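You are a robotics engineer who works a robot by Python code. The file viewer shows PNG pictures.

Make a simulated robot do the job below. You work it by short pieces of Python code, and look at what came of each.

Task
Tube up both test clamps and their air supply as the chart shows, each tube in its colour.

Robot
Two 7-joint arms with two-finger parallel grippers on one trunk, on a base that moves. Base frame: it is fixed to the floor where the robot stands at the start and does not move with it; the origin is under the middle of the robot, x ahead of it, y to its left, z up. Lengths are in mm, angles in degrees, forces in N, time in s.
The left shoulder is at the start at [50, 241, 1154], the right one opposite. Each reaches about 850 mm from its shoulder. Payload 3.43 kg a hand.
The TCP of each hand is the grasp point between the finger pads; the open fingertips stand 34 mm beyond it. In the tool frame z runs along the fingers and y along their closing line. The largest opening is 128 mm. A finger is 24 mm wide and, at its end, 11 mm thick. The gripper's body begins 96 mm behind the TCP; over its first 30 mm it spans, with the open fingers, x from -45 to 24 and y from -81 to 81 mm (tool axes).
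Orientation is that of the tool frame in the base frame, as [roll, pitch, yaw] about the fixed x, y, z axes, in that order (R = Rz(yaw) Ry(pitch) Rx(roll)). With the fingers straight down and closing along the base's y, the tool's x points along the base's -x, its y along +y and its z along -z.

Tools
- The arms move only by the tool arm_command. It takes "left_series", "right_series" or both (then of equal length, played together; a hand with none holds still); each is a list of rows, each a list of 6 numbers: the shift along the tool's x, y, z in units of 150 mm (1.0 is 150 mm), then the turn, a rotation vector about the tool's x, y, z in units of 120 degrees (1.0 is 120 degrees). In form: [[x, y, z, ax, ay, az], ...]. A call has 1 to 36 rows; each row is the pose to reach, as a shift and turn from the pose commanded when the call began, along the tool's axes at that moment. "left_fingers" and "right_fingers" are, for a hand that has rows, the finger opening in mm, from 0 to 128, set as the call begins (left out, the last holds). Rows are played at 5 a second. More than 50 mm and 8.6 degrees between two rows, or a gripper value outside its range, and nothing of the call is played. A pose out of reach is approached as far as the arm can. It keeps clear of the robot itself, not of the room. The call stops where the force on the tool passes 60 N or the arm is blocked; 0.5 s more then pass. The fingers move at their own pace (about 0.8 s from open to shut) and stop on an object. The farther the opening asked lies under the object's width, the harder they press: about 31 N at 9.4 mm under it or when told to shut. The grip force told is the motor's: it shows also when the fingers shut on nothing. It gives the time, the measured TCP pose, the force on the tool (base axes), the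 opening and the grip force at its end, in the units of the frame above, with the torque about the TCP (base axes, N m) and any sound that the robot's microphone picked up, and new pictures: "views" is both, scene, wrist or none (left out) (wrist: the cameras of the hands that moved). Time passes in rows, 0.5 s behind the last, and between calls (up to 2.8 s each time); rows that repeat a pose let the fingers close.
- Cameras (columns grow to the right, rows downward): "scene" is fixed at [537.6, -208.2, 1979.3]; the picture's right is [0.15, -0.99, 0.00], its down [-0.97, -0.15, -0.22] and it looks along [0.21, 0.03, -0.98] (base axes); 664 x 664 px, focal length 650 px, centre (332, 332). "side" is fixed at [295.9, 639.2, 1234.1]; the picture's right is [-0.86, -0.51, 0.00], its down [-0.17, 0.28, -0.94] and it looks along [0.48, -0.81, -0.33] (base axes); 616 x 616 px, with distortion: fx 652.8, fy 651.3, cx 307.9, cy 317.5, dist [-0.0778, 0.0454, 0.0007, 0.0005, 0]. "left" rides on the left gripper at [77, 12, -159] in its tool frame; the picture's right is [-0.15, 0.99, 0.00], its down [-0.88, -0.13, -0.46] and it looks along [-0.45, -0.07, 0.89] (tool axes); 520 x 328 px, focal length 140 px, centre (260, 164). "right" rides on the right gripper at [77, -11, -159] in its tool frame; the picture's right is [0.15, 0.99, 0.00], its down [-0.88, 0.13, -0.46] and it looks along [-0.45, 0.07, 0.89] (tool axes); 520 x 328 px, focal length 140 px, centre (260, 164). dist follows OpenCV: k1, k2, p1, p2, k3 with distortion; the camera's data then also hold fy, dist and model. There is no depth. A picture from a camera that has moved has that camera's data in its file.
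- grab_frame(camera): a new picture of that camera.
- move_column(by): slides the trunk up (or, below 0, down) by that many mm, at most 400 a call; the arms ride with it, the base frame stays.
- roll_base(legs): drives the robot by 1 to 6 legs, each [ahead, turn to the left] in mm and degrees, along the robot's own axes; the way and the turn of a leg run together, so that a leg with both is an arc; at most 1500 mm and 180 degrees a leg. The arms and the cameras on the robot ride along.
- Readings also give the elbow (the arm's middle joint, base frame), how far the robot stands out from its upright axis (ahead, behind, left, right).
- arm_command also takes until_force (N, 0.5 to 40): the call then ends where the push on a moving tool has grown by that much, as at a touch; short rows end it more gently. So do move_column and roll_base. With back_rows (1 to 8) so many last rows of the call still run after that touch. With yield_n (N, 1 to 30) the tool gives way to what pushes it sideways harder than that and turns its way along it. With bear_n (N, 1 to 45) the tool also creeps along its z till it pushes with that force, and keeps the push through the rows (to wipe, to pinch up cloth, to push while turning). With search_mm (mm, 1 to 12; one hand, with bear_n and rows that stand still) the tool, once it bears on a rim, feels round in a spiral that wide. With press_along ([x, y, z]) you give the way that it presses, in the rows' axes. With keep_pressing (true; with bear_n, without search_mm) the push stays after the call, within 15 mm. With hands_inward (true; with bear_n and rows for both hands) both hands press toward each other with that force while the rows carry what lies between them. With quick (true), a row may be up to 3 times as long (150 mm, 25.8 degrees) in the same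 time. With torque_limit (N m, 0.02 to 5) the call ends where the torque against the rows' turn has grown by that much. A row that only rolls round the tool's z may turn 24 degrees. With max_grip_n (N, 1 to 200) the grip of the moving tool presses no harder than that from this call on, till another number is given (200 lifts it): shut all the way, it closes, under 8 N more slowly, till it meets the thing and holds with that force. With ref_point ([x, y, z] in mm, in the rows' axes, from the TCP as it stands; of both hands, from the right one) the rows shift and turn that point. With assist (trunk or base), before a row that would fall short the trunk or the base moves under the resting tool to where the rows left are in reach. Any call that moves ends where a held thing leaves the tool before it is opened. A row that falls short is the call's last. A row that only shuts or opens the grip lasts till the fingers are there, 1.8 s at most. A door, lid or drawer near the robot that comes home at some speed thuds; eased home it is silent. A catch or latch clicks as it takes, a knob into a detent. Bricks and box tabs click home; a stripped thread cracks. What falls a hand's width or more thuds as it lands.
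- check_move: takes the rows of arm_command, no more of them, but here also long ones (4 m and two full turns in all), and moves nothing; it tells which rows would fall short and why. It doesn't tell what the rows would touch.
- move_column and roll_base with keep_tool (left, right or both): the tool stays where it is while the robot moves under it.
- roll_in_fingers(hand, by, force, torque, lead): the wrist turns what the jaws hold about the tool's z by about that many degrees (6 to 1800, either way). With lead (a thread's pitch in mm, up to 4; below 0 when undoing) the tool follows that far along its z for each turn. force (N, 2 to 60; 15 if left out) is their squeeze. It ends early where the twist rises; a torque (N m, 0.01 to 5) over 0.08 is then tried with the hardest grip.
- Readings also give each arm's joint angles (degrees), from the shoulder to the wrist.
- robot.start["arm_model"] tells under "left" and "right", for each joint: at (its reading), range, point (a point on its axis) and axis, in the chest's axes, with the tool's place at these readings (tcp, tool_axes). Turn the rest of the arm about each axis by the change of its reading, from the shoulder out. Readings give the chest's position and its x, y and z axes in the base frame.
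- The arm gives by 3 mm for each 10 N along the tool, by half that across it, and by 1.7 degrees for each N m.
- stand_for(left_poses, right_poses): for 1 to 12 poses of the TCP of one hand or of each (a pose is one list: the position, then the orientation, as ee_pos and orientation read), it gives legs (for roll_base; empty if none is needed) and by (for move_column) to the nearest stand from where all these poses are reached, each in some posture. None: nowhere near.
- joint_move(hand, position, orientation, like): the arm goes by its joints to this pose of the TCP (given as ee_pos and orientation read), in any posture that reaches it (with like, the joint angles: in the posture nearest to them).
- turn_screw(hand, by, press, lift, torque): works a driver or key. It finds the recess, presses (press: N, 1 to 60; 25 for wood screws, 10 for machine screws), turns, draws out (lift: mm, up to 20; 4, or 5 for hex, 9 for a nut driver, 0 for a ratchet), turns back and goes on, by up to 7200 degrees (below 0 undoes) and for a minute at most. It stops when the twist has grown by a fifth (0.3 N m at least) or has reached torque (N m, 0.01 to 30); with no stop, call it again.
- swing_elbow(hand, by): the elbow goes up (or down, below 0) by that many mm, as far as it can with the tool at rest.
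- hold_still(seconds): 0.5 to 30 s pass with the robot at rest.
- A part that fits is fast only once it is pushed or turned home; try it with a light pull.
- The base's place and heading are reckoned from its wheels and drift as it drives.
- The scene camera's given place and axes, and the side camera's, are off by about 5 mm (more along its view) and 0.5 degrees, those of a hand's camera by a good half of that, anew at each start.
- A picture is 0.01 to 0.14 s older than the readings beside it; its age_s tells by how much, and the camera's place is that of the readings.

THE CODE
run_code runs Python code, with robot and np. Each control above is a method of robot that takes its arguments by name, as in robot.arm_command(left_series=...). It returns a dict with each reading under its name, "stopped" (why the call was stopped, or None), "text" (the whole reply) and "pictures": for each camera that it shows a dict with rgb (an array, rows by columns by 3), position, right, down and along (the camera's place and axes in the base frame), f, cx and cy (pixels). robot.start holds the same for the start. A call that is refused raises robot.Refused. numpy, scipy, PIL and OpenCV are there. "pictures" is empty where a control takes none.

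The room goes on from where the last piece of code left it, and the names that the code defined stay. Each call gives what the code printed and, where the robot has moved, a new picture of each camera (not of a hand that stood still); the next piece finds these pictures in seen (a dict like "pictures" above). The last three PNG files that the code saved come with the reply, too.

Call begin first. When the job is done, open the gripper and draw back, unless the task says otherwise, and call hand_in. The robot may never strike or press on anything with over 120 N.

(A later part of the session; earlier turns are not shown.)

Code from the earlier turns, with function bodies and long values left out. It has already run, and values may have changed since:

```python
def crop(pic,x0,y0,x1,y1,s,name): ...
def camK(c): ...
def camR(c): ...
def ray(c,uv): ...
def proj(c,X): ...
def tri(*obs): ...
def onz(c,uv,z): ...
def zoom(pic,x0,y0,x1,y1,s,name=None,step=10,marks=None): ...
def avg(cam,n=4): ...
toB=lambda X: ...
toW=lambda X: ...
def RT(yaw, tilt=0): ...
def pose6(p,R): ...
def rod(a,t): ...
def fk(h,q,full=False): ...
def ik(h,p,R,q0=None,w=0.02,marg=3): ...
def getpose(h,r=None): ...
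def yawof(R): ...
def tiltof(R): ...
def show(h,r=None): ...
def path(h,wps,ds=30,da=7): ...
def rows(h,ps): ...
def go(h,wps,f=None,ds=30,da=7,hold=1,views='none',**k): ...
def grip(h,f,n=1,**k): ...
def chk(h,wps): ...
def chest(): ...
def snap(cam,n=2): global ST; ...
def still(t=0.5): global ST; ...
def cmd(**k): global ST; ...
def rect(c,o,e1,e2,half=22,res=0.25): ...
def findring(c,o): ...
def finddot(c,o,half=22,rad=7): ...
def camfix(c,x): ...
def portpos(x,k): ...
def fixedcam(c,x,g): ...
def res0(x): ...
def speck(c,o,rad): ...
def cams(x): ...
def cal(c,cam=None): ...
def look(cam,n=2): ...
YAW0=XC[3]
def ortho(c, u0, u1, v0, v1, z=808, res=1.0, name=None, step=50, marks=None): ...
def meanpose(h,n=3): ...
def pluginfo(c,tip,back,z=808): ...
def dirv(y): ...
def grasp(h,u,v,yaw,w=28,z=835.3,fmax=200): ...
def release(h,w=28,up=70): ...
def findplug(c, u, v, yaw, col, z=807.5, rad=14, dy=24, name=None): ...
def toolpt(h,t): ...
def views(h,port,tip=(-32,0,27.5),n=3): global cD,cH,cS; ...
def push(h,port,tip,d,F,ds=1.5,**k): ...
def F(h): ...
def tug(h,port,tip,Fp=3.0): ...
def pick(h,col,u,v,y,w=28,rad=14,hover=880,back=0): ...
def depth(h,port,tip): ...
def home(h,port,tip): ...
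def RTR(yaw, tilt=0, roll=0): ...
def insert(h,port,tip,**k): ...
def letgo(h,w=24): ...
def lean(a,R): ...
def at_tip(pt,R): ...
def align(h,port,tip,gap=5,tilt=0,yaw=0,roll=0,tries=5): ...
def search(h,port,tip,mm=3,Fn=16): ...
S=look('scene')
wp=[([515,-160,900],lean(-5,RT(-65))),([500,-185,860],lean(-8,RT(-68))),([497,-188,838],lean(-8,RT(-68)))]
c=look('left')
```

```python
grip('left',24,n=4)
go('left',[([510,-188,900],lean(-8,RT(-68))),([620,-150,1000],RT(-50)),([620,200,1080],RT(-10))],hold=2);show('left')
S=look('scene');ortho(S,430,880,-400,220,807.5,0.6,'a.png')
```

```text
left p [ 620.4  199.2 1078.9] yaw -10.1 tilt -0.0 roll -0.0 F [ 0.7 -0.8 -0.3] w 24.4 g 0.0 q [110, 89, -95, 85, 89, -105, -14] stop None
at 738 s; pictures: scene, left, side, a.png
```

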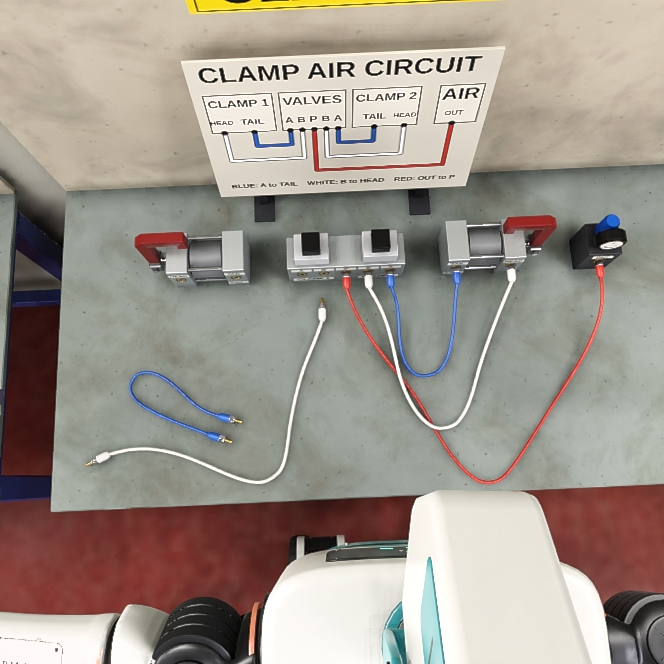

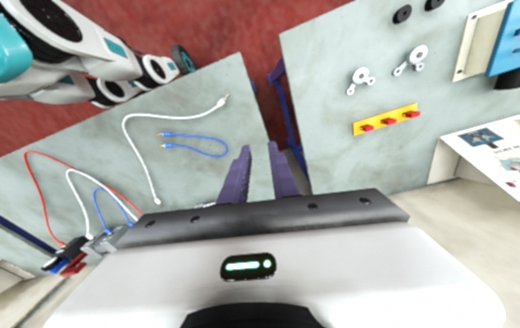

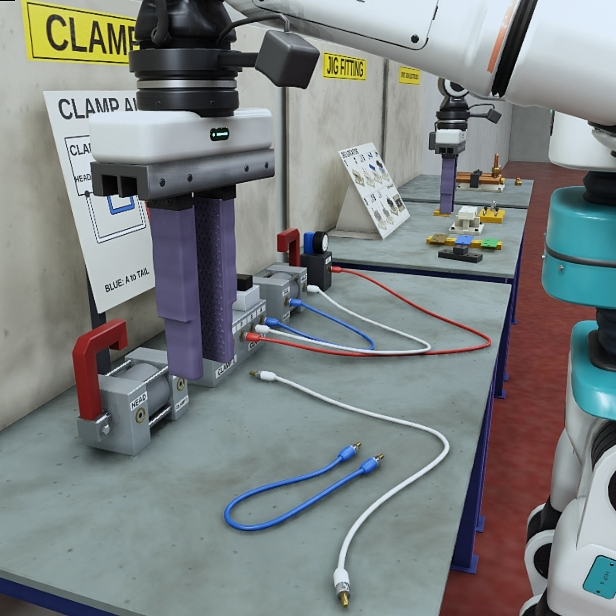

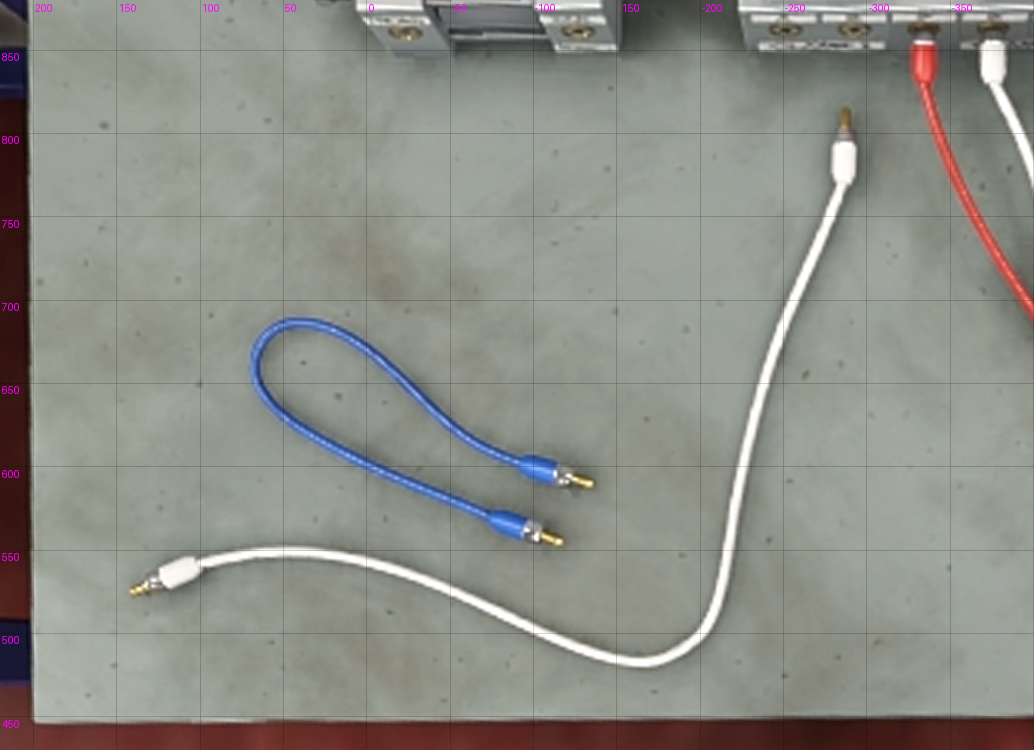

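```python
go('left',([720,-200,980],RT(0)))
p,Y=pick('left','white',784,-287,0,w=26)
go('left',[(p+[0,0,25],RT(Y)),([793,-293,879],RT(YAW0))],ds=10,hold=3);show('left')
views('left','B1',(-32,0,28))
```

```text
plug 784.0 -286.0 yaw -2 score 2164
plug 784.0 -286.0 yaw -2 score 1784
left p [ 783.9 -284.6  834.8] yaw -2.0 tilt 0.3 roll -0.1 F [0.5 0.2 0.6] w 26.2 g 0.1 q [80, 19, -104, 71, 86, -70, 52] stop None
left p [ 783.9 -284.7  834.7] yaw -2.0 tilt 0.3 roll -0.1 F [0.8 0.3 0.5] w 12.9 g 31.0 q [80, 19, -104, 71, 86, -70, 52] stop None
left p [ 794.  -293.   879.2] yaw 0.4 tilt -0.1 roll 0.1 F [-0.1 -1.1  0.8] w 12.9 g 31.0 q [84, 18, -102, 71, 89, -75, 54] stop None
left pred tip [261.8 171.6] port [263.5 183.5]
side pred tip [243.8 344.9] port [231.  343.7]
scene pred tip [323.9 284.8] port [323.7 273. ]
at 751 s; pictures: scene, left, side, c.png, a.png
```

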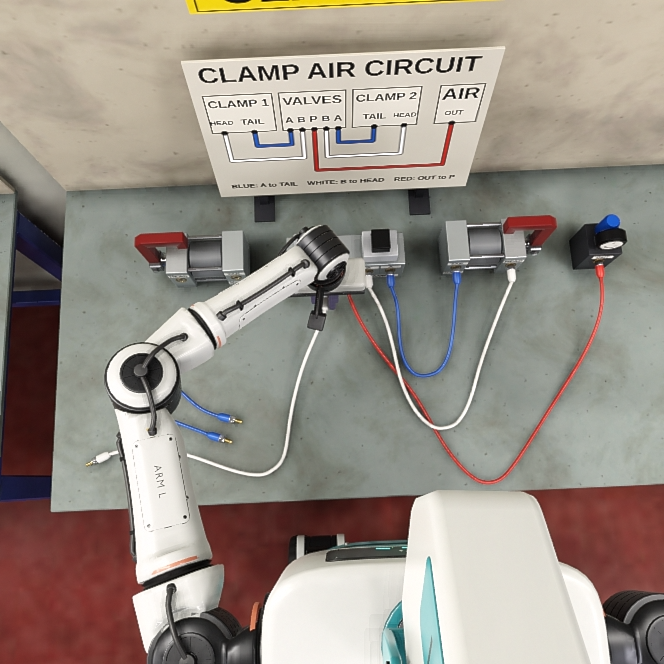

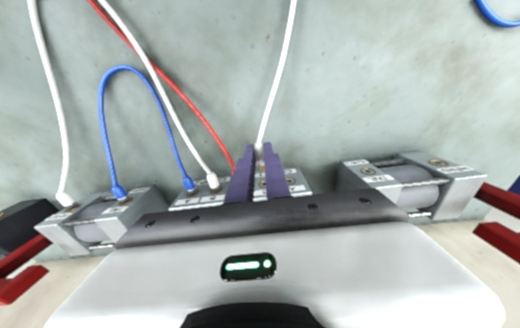

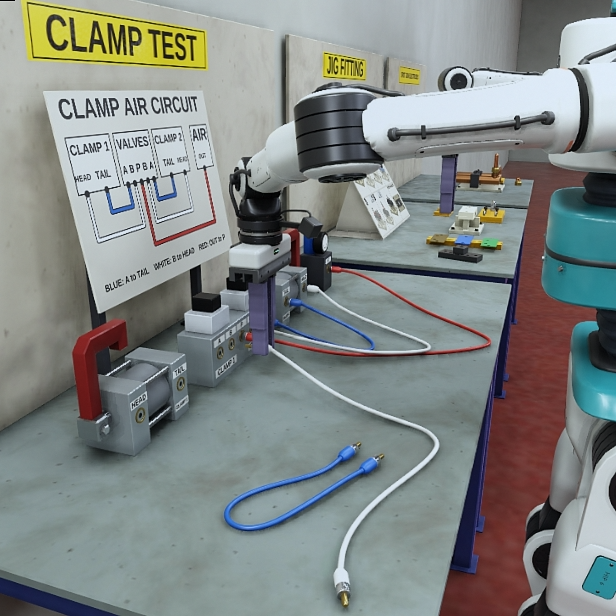

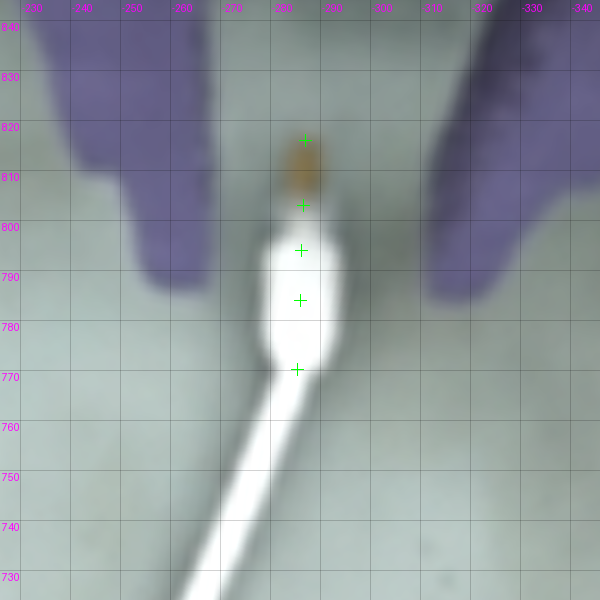

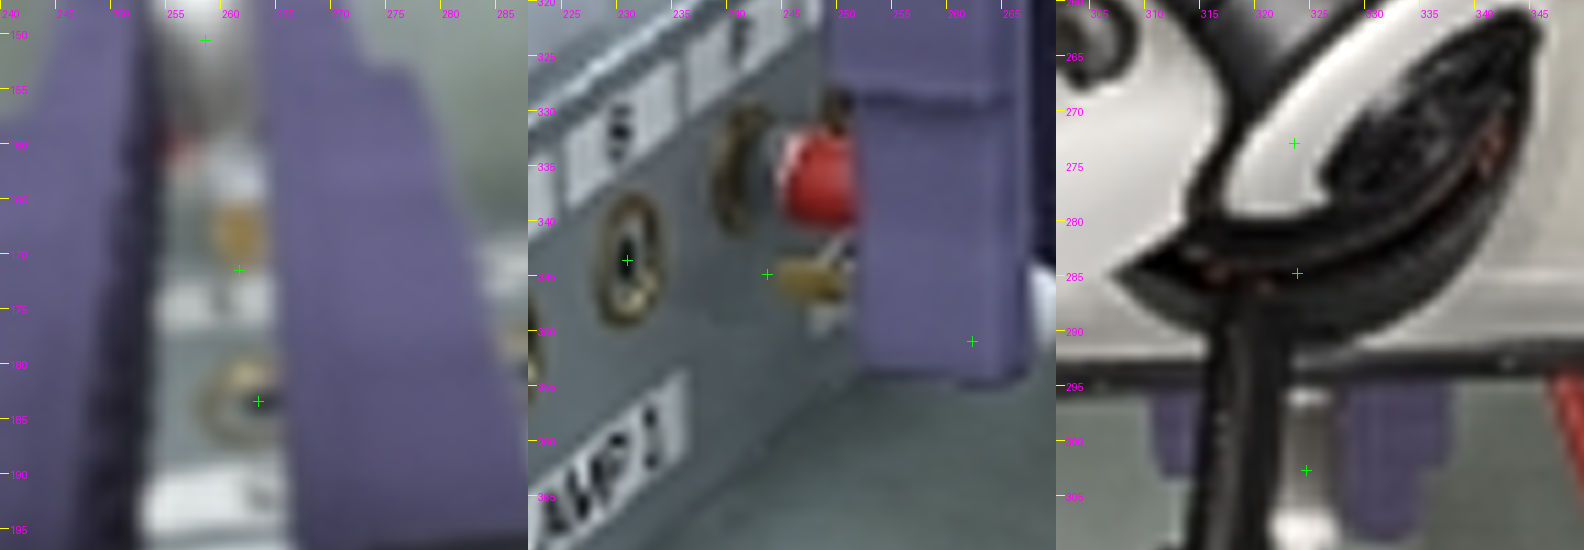

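```python
TIP=(-31,-0.6,28.1)
ok=insert('left','B1',TIP)
views('left','B1',TIP)
```

```text
align err [ 0.9  0.3 -0.3] 2
left p [ 814.6 -292.5  877.9] yaw 0.4 tilt -0.1 roll 0.1 F [0.3 0.3 0.1] w 12.9 g 31.0 q [83, 15, -102, 63, 90, -75, 49] stop None
  >> ["stopped in row 14 (left hand): the force on the tool changed by as much as was asked; the commanded pose now lies on the row's line, as far along as the tool got"]
tip-port [ 5.5 -0.6  0.1]
left p [ 823.3 -293.1  878.5] yaw 0.1 tilt -0.4 roll -0.1 F [ 0.2 -1.8 -0.2] w 12.9 g 31.5 q [83, 14, -101, 59, 91, -76, 46] stop stopped in row 14 (left hand): the force on the tool changed by as much as was asked; the commanded pose now lies on the row's line, as far along as the tool got
  >> ['heard: snap']
tip-port [12.7 -1.3  0.2]
left p [ 830.9 -293.9  878.9] yaw 0.5 tilt -1.0 roll -0.2 F [-11.9  -1.    3.2] w 12.9 g 30.7 q [82, 12, -100, 54, 91, -77, 44] stop None
snap True
  depth 12.8 [-4.2 -2.4  1.6]
  depth 12.9 [-1.2 -3.6  0.1]
  depth 12.9 [ 1.3 -3.7 -2.7]
  depth 12.8 [ 2.7 -3.8 -2.4]
  depth 13.2 [ 4.5 -4.  -0.6]
holds True
left pred tip [260.9 171.2] port [260.5 163.4]
side pred tip [224.  342.2] port [231.  343.7]
scene pred tip [324. 266.] port [323.7 273. ]
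at 765 s; pictures: scene, left, side, a.png
```

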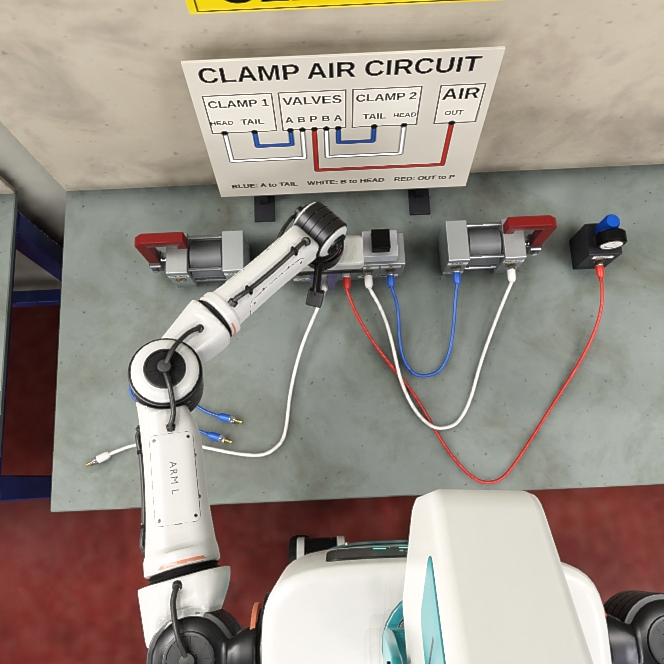

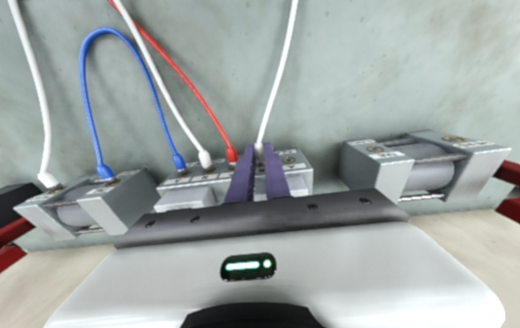

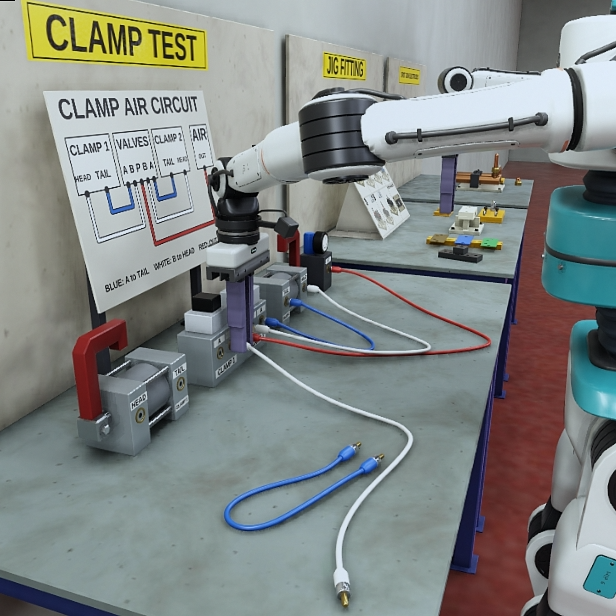

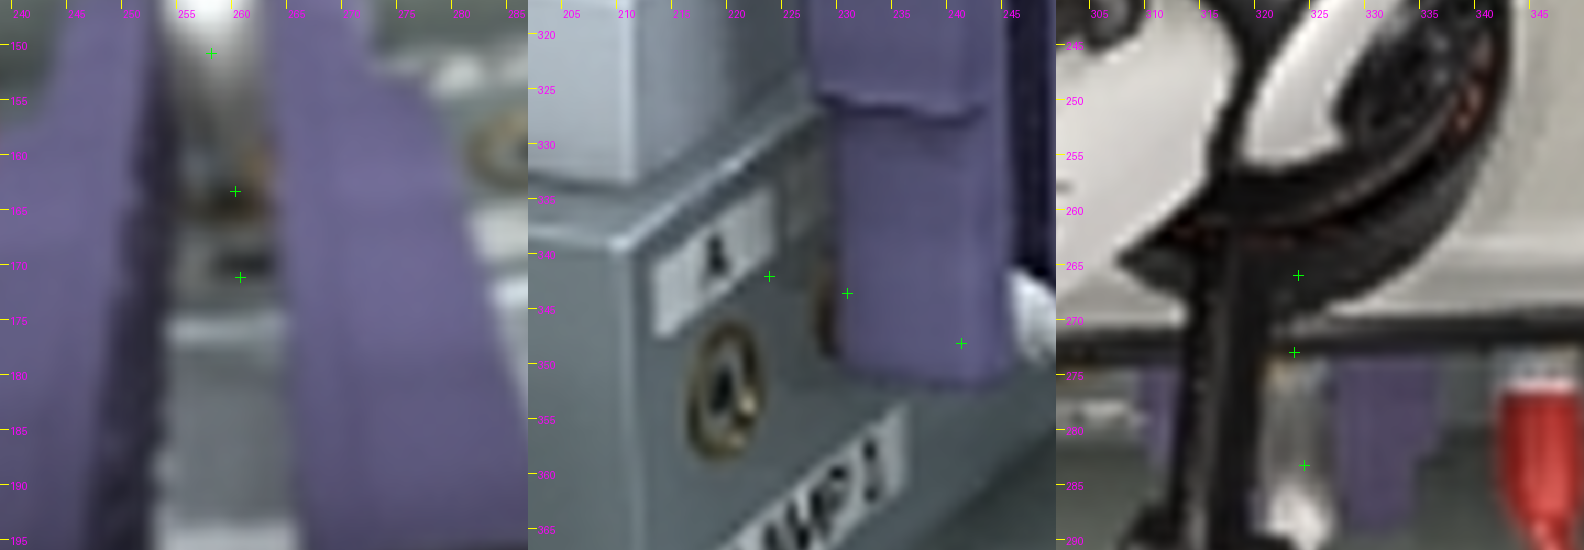

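```python
letgo('left')
go('left',[([700,-150,1000],RT(-20)),([620,200,1080],RT(-30))],hold=2)
S=look('scene');ortho(S,430,880,-400,220,807.5,0.6,'b.png')
go('left',([600,-60,950],RT(-100)))
p,Y=pick('left','blue',598,-104,-105,w=26)
go('left',[(p+[3,0,20],RT(Y)),([680,-130,870],RT(-60)),([760,-135,880],RT(-15)),([793,-133,879],RT(YAW0))],ds=10,da=5,hold=3);show('left')
views('left','T1',(-32,0,28))
```

```text
plug 598.5 -104.5 yaw -106 score 2153
plug 597.0 -105.5 yaw -106 score 1817
left p [ 599.5 -103.1  836.9] yaw -106.3 tilt -0.2 roll -0.1 F [ 0.2 -1.   1.3] w 26.0 g 0.0 q [80, 65, -111, 121, 69, -67, -45] stop None
left p [ 599.5 -103.1  836.8] yaw -106.3 tilt -0.2 roll -0.1 F [-0.4 -0.2 -0.4] w 12.7 g 30.8 q [80, 65, -111, 121, 69, -67, -45] stop None
left p [ 792.3 -132.   877.8] yaw 0.2 tilt 0.3 roll -0.5 F [-0.5 -0.4 -1.1] w 12.7 g 31.8 q [81, 40, -98, 78, 86, -75, 39] stop None
left pred tip [262.5 171.9] port [263.9 184.4]
side pred tip [194.7 386.2] port [180.3 383.3]
scene pred tip [235.3 289.3] port [235.7 277. ]
at 790 s; pictures: scene, right, left, side, b.png, c.png, a.png
```

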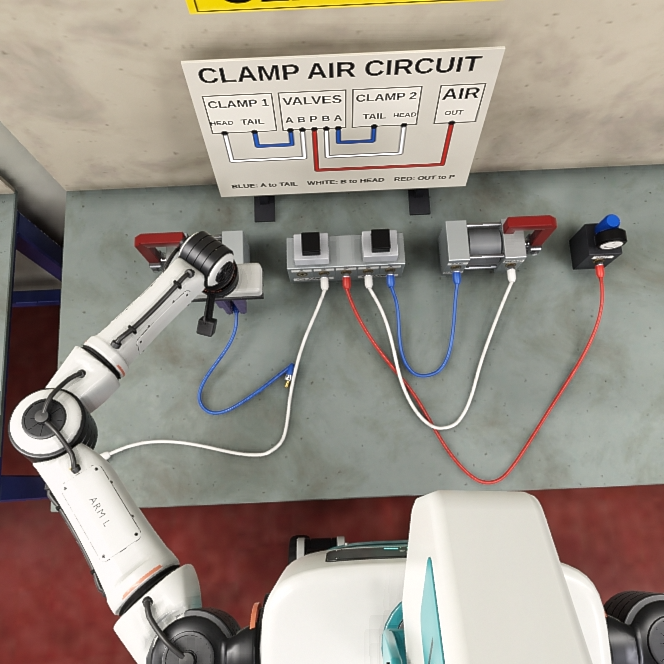

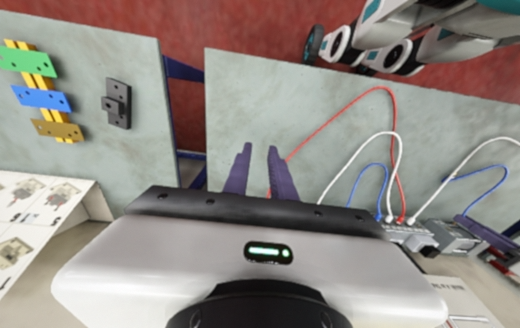

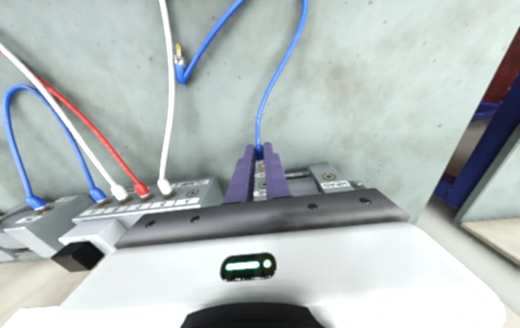

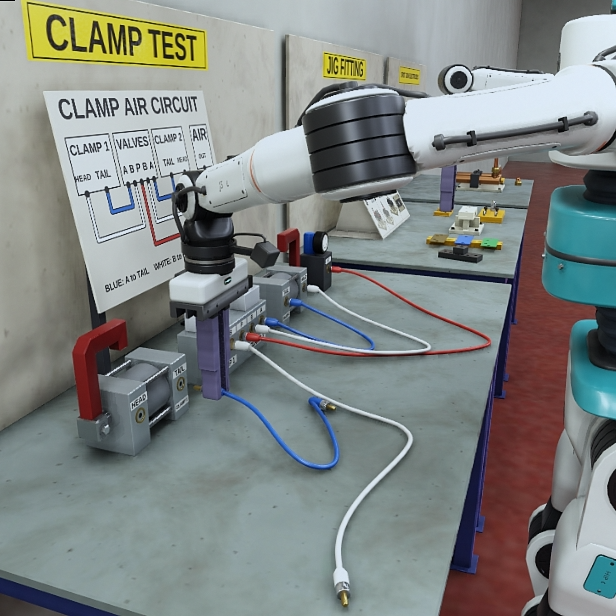

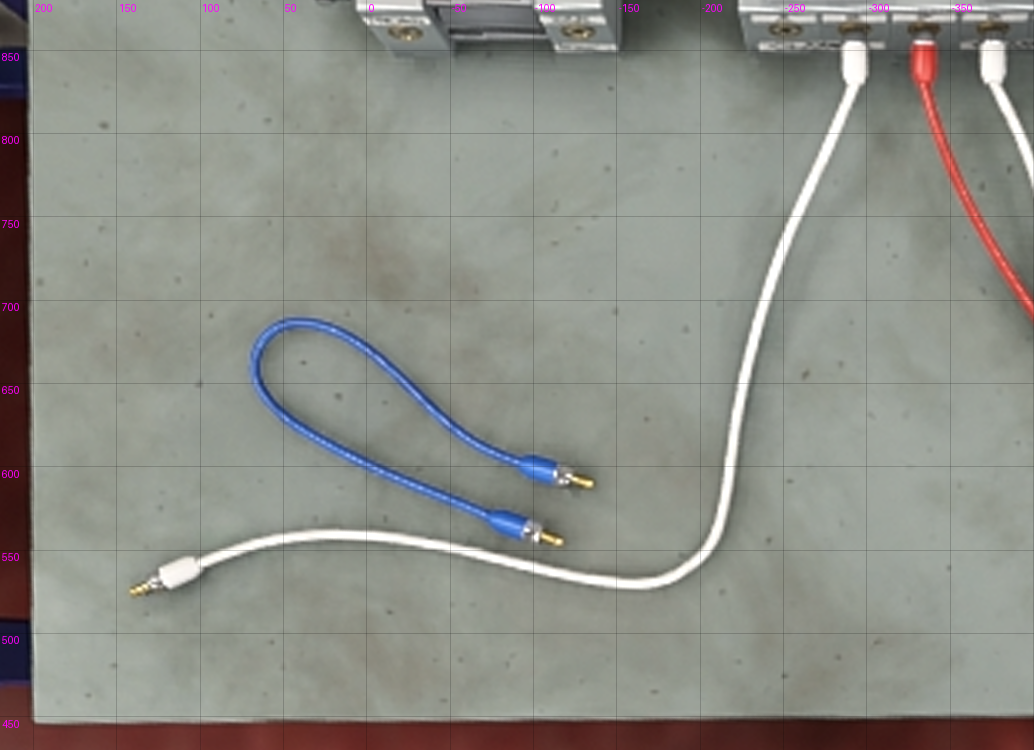

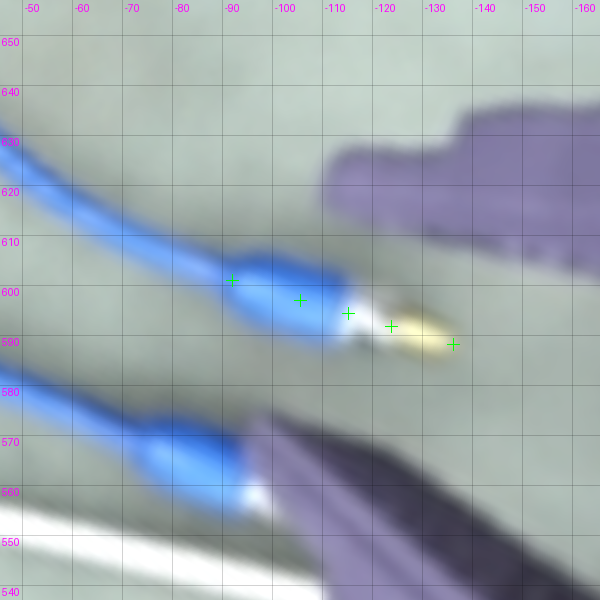

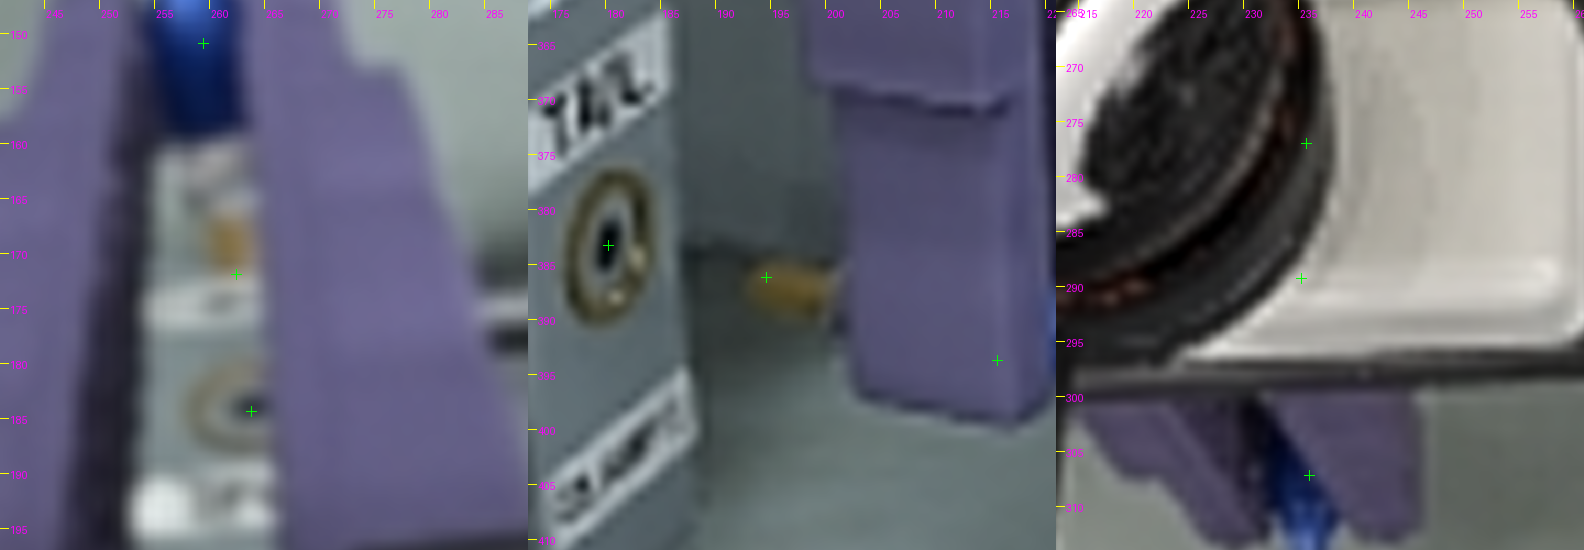

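```python
TIP=(-33,0.3,28.9)
ok=insert('left','T1',TIP)
views('left','T1',TIP)
```

```text
align err [-0.9  0.1 -0.6] 2
left p [ 809.7 -133.8  878.4] yaw 0.8 tilt 0.0 roll 0.1 F [ 0.1  0.4 -0.5] w 12.7 g 30.8 q [82, 36, -99, 72, 88, -75, 37] stop None
  >> ["stopped in row 7 (left hand): the force on the tool changed by as much as was asked; the commanded pose now lies on the row's line, as far along as the tool got"]
tip-port [1.6 1.4 1.1]
left p [ 816.2 -132.5  880.1] yaw 0.8 tilt 0.0 roll 0.1 F [-0.5 -0.   0.2] w 12.7 g 30.3 q [82, 36, -99, 70, 88, -75, 36] stop stopped in row 7 (left hand): the force on the tool changed by as much as was asked; the commanded pose now lies on the row's line, as far along as the tool got
ON RIM
left pred tip [263.  172.4] port [262.  171.2]
side pred tip [178.8 382.8] port [180.3 383.3]
scene pred tip [234.9 276. ] port [235.7 277. ]
at 796 s; pictures: scene, left, side, a.png
```

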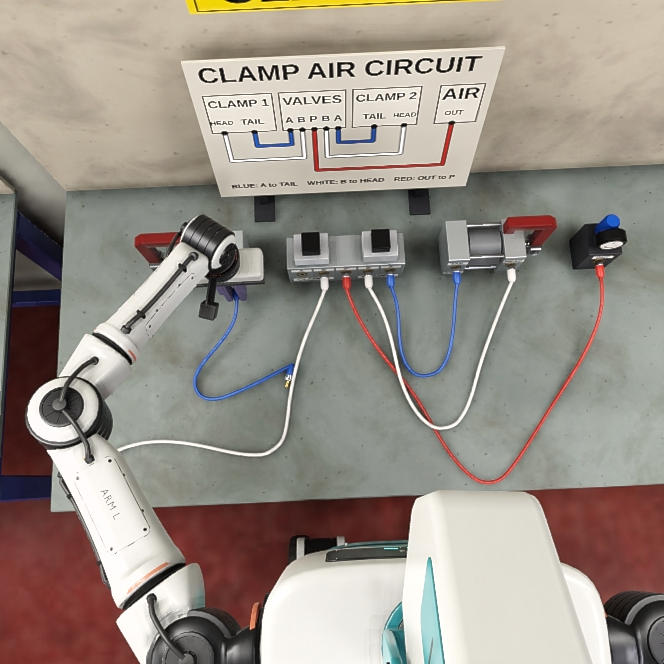

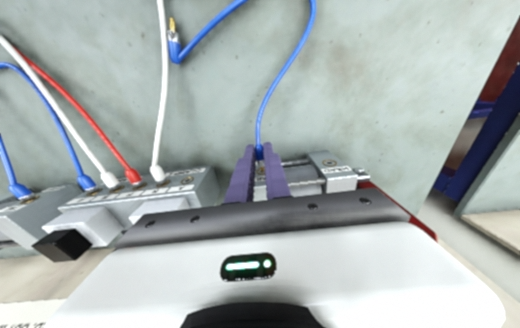

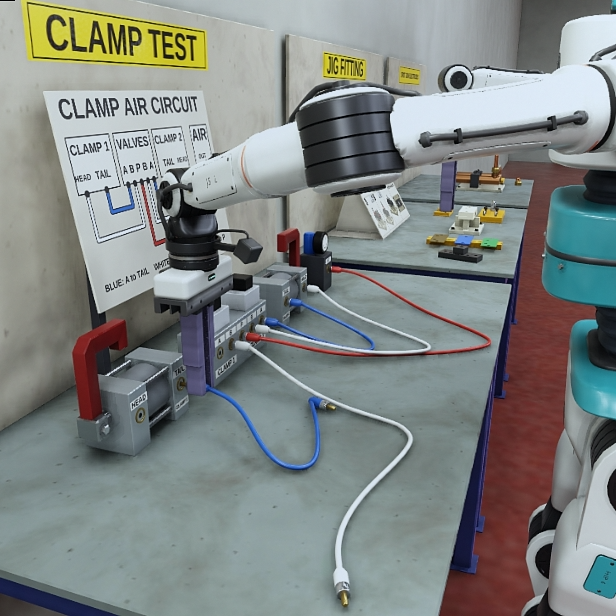

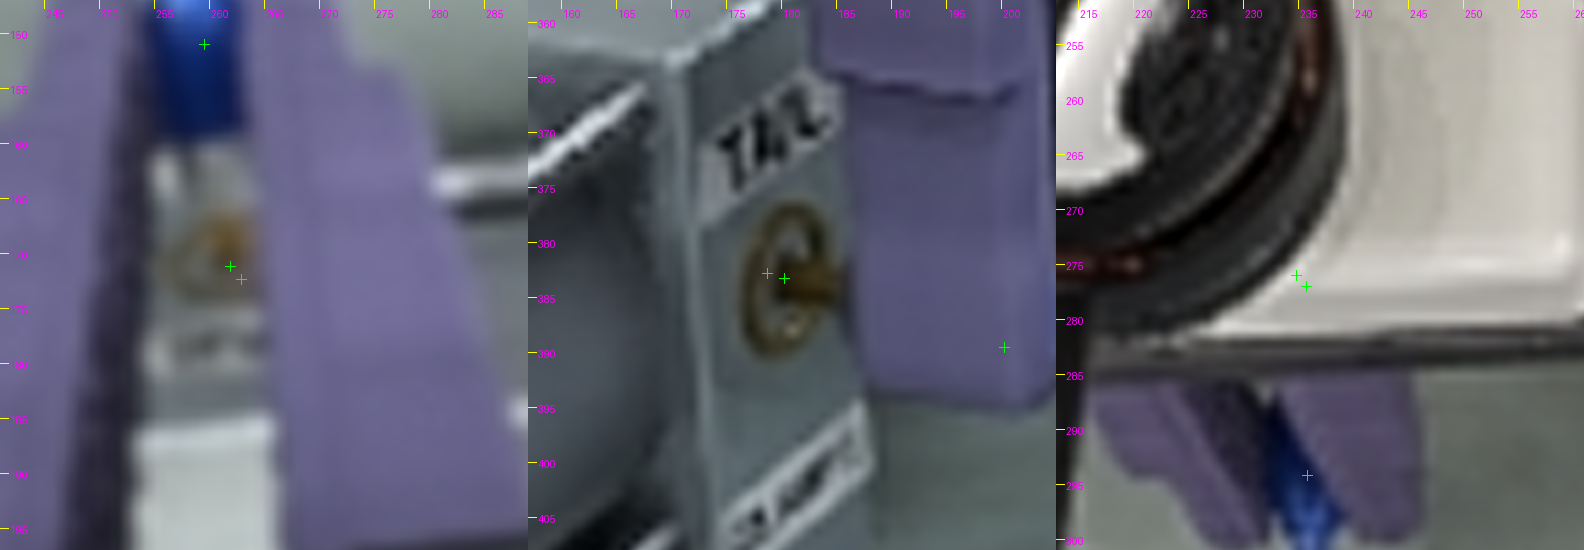

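```python
p,R=getpose('left');go('left',(p+[0,-0.4,-0.2],R),hold=2)
push('left','T1',TIP,14,8,ds=1)
if depth('left','T1',TIP)>4.5:ok=home('left','T1',TIP)
views('left','T1',TIP)
```

```text
>> ["stopped in row 13 (left hand): the force on the tool changed by as much as was asked; the commanded pose now lies on the row's line, as far along as the tool got"]
tip-port [8.1 0.5 0.6]
left p [ 823.1 -133.6  880. ] yaw 0.8 tilt -0.7 roll 0.7 F [-3.6  2.8  2.3] w 12.7 g 30.7 q [82, 34, -98, 67, 88, -76, 34] stop stopped in row 13 (left hand): the force on the tool changed by as much as was asked; the commanded pose now lies on the row's line, as far along as the tool got
  >> ['heard: snap']
tip-port [12.2  1.   0.6]
left p [ 827.4 -133.3  880.2] yaw 1.1 tilt -1.2 roll 0.5 F [-13.8   2.7   4.6] w 12.7 g 31.0 q [81, 32, -98, 63, 89, -77, 32] stop None
snap True
  depth 12.2 [-8.2  2.9  2.6]
  depth 12.2 [-2.9  1.7  0.1]
  depth 12.1 [-0.5  3.1  0.2]
  depth 12.3 [ 2.2  2.8 -0.4]
  depth 13.4 [ 3.9  2.4 -1.5]
holds True
left pred tip [262.8 172. ] port [261.6 164.2]
side pred tip [171.9 381.7] port [180.3 383.3]
scene pred tip [235.6 269.9] port [235.7 277. ]
at 807 s; pictures: scene, left, side, a.png
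```

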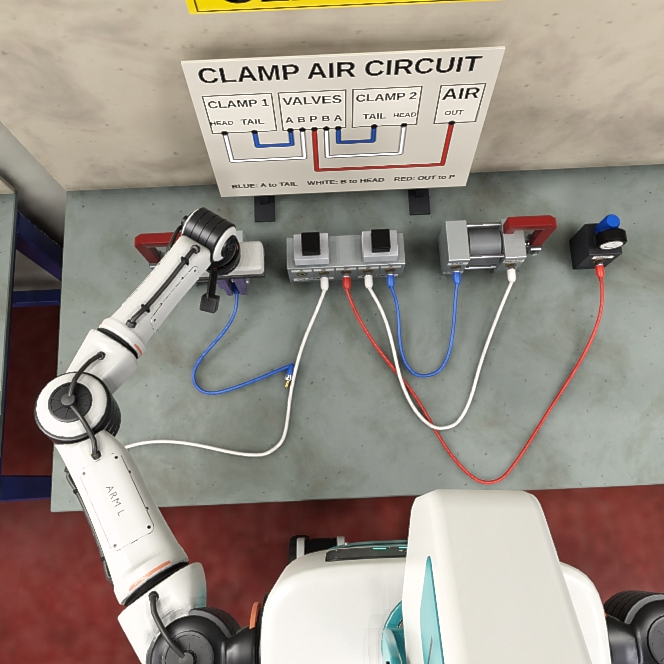

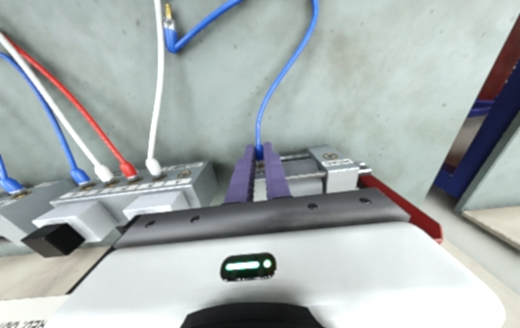

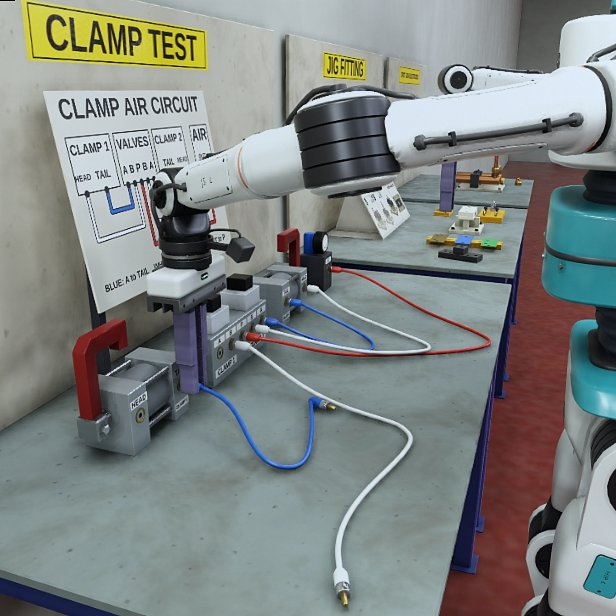

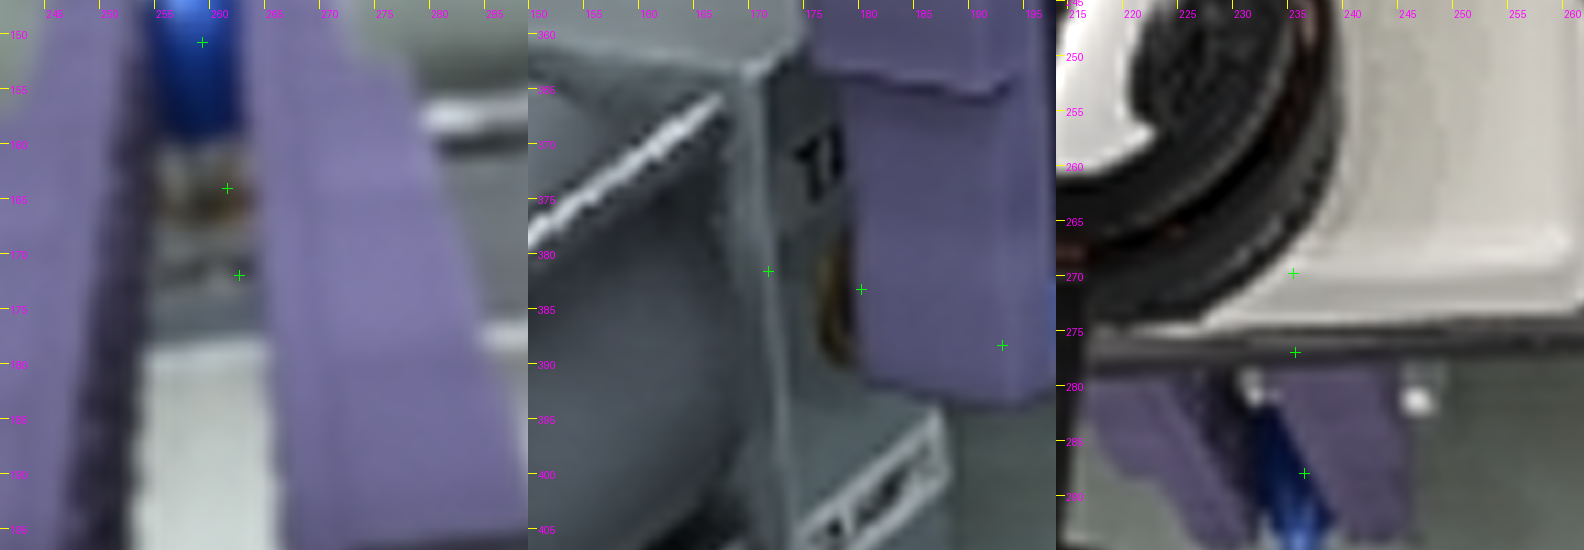

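```python
letgo('left')
go('left',[([700,-50,1000],RT(-20)),([620,200,1080],RT(-30))],hold=2)
S=look('scene');ortho(S,480,880,-350,50,806,0.4,'a.png',step=20);zoom(look('side'),270,370,370,450,10,'b.png')
```

```text
at 816 s; pictures: scene, left, side, a.png, b.png
```

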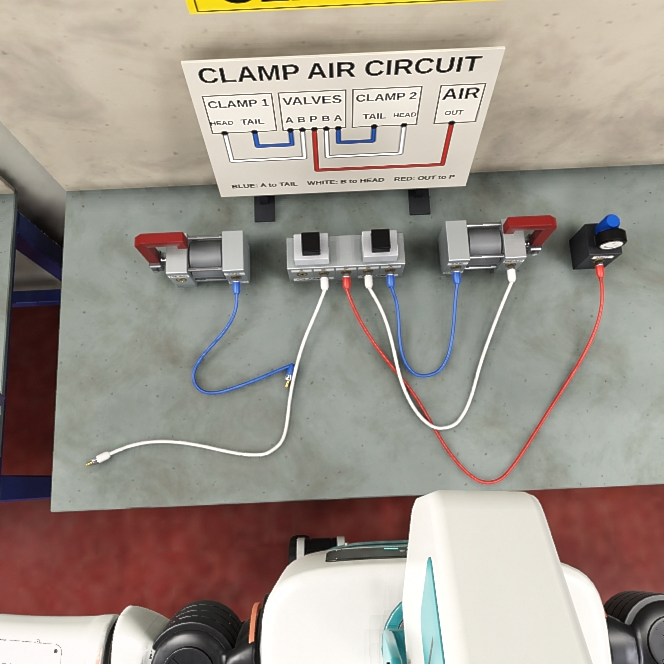

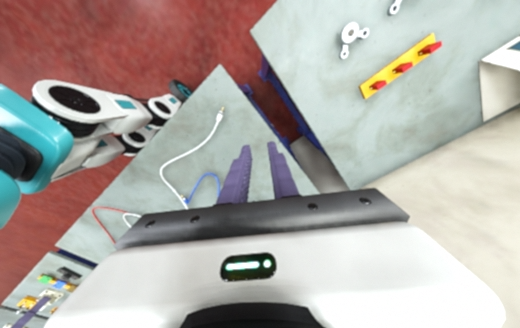

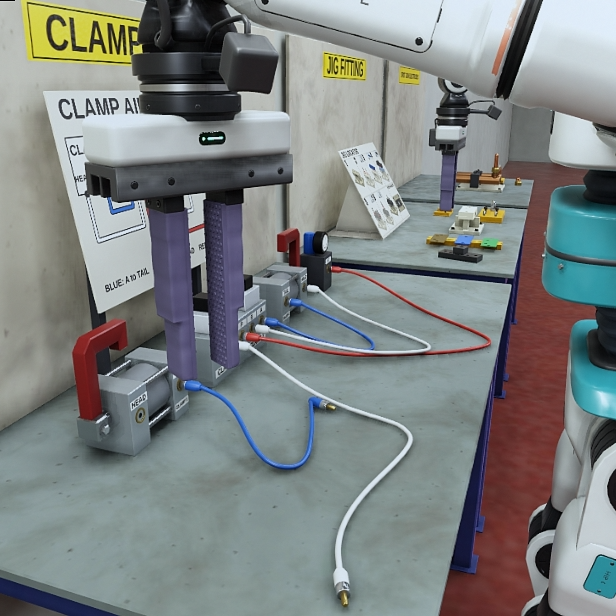

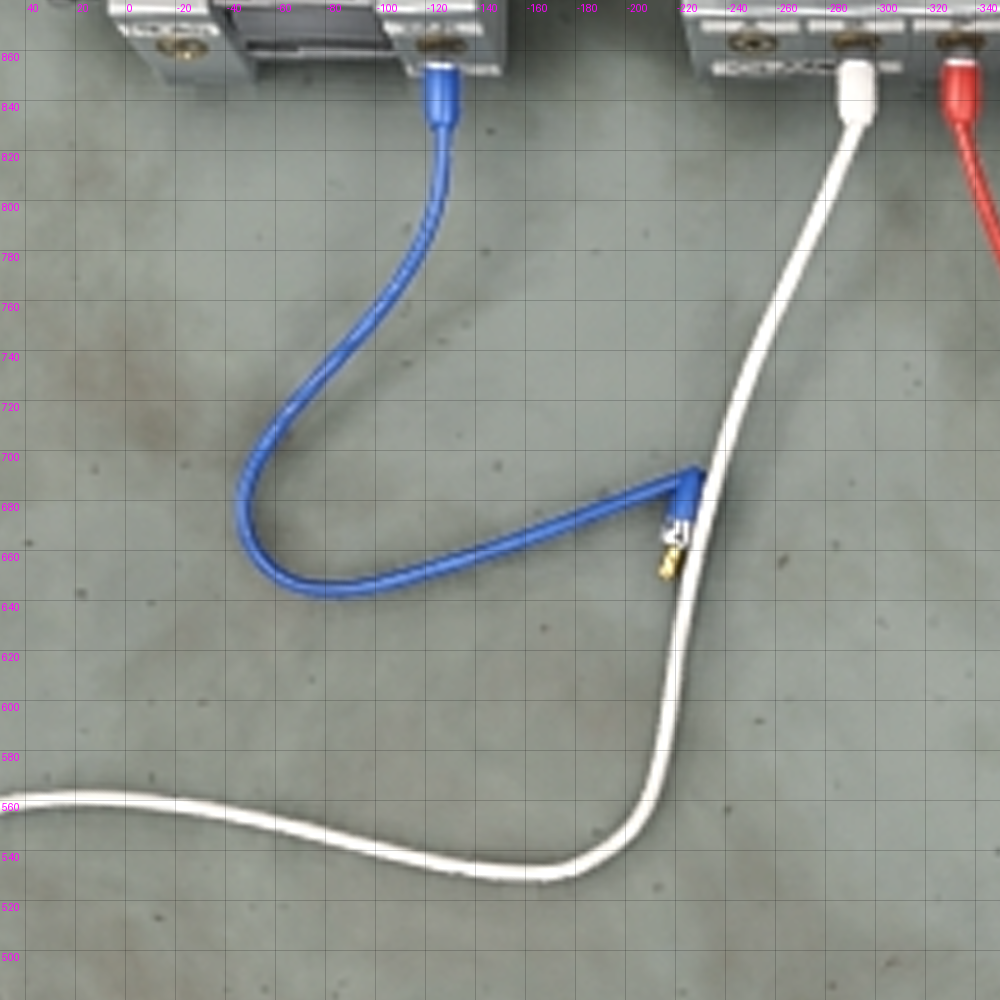

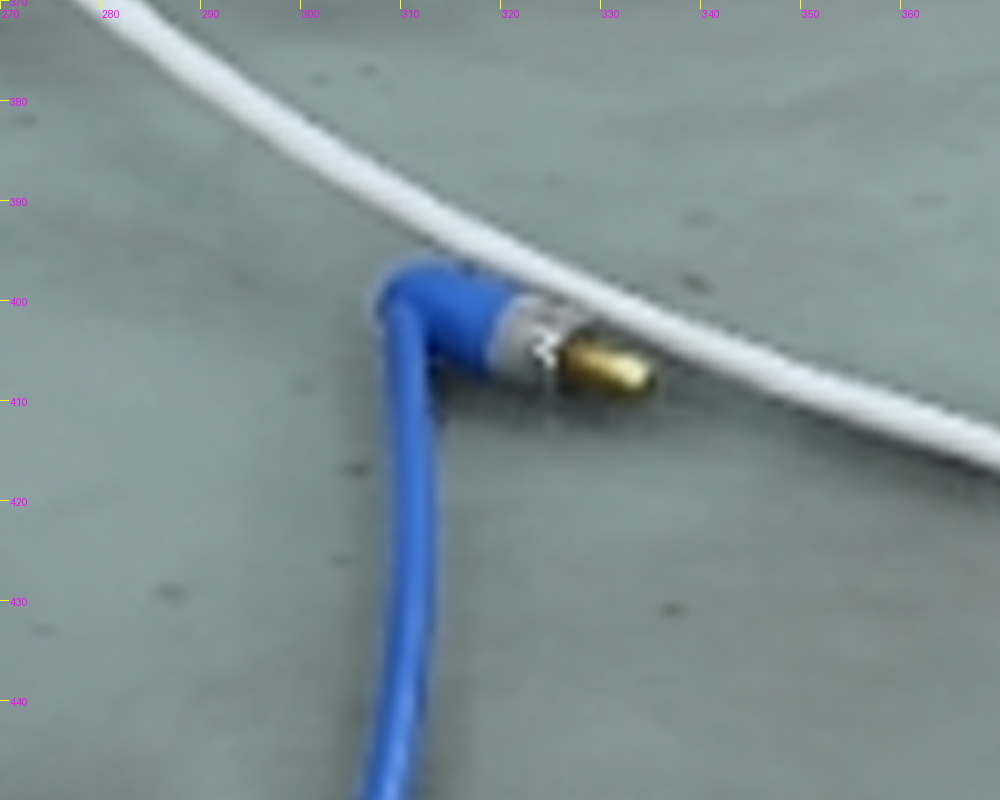

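```python
go('left',([680,-150,950],RT(-70)))
grasp('left',677,-186,-70,w=24,z=835,fmax=14)
go('left',[([680,-160,838],RT(-70)),([700,-160,895],RT(-50)),([762,-172,893],RT(-18))],ds=6,da=4,hold=3);show('left');still(2)
zoom(look('side'),170,320,370,480,5,'b.png')
```

```text
left p [ 676.5 -186.2  836.2] yaw -70.1 tilt -0.0 roll -0.1 F [-0.3  0.2 -0.2] w 24.1 g 0.1 q [78, 45, -104, 105, 75, -71, -7] stop None
left p [ 676.4 -186.3  836.3] yaw -70.1 tilt -0.0 roll -0.1 F [ 0.1 -0.1  0.4] w 5.3 g 15.9 q [78, 45, -104, 105, 75, -71, -7] stop None
left p [ 761.8 -173.   893.2] yaw -18.0 tilt 0.0 roll 0.1 F [-0.3 -0.5 -0.1] w 5.3 g 15.5 q [83, 40, -98, 88, 85, -77, 31] stop None
at 835 s; pictures: scene, left, side, b.png
```

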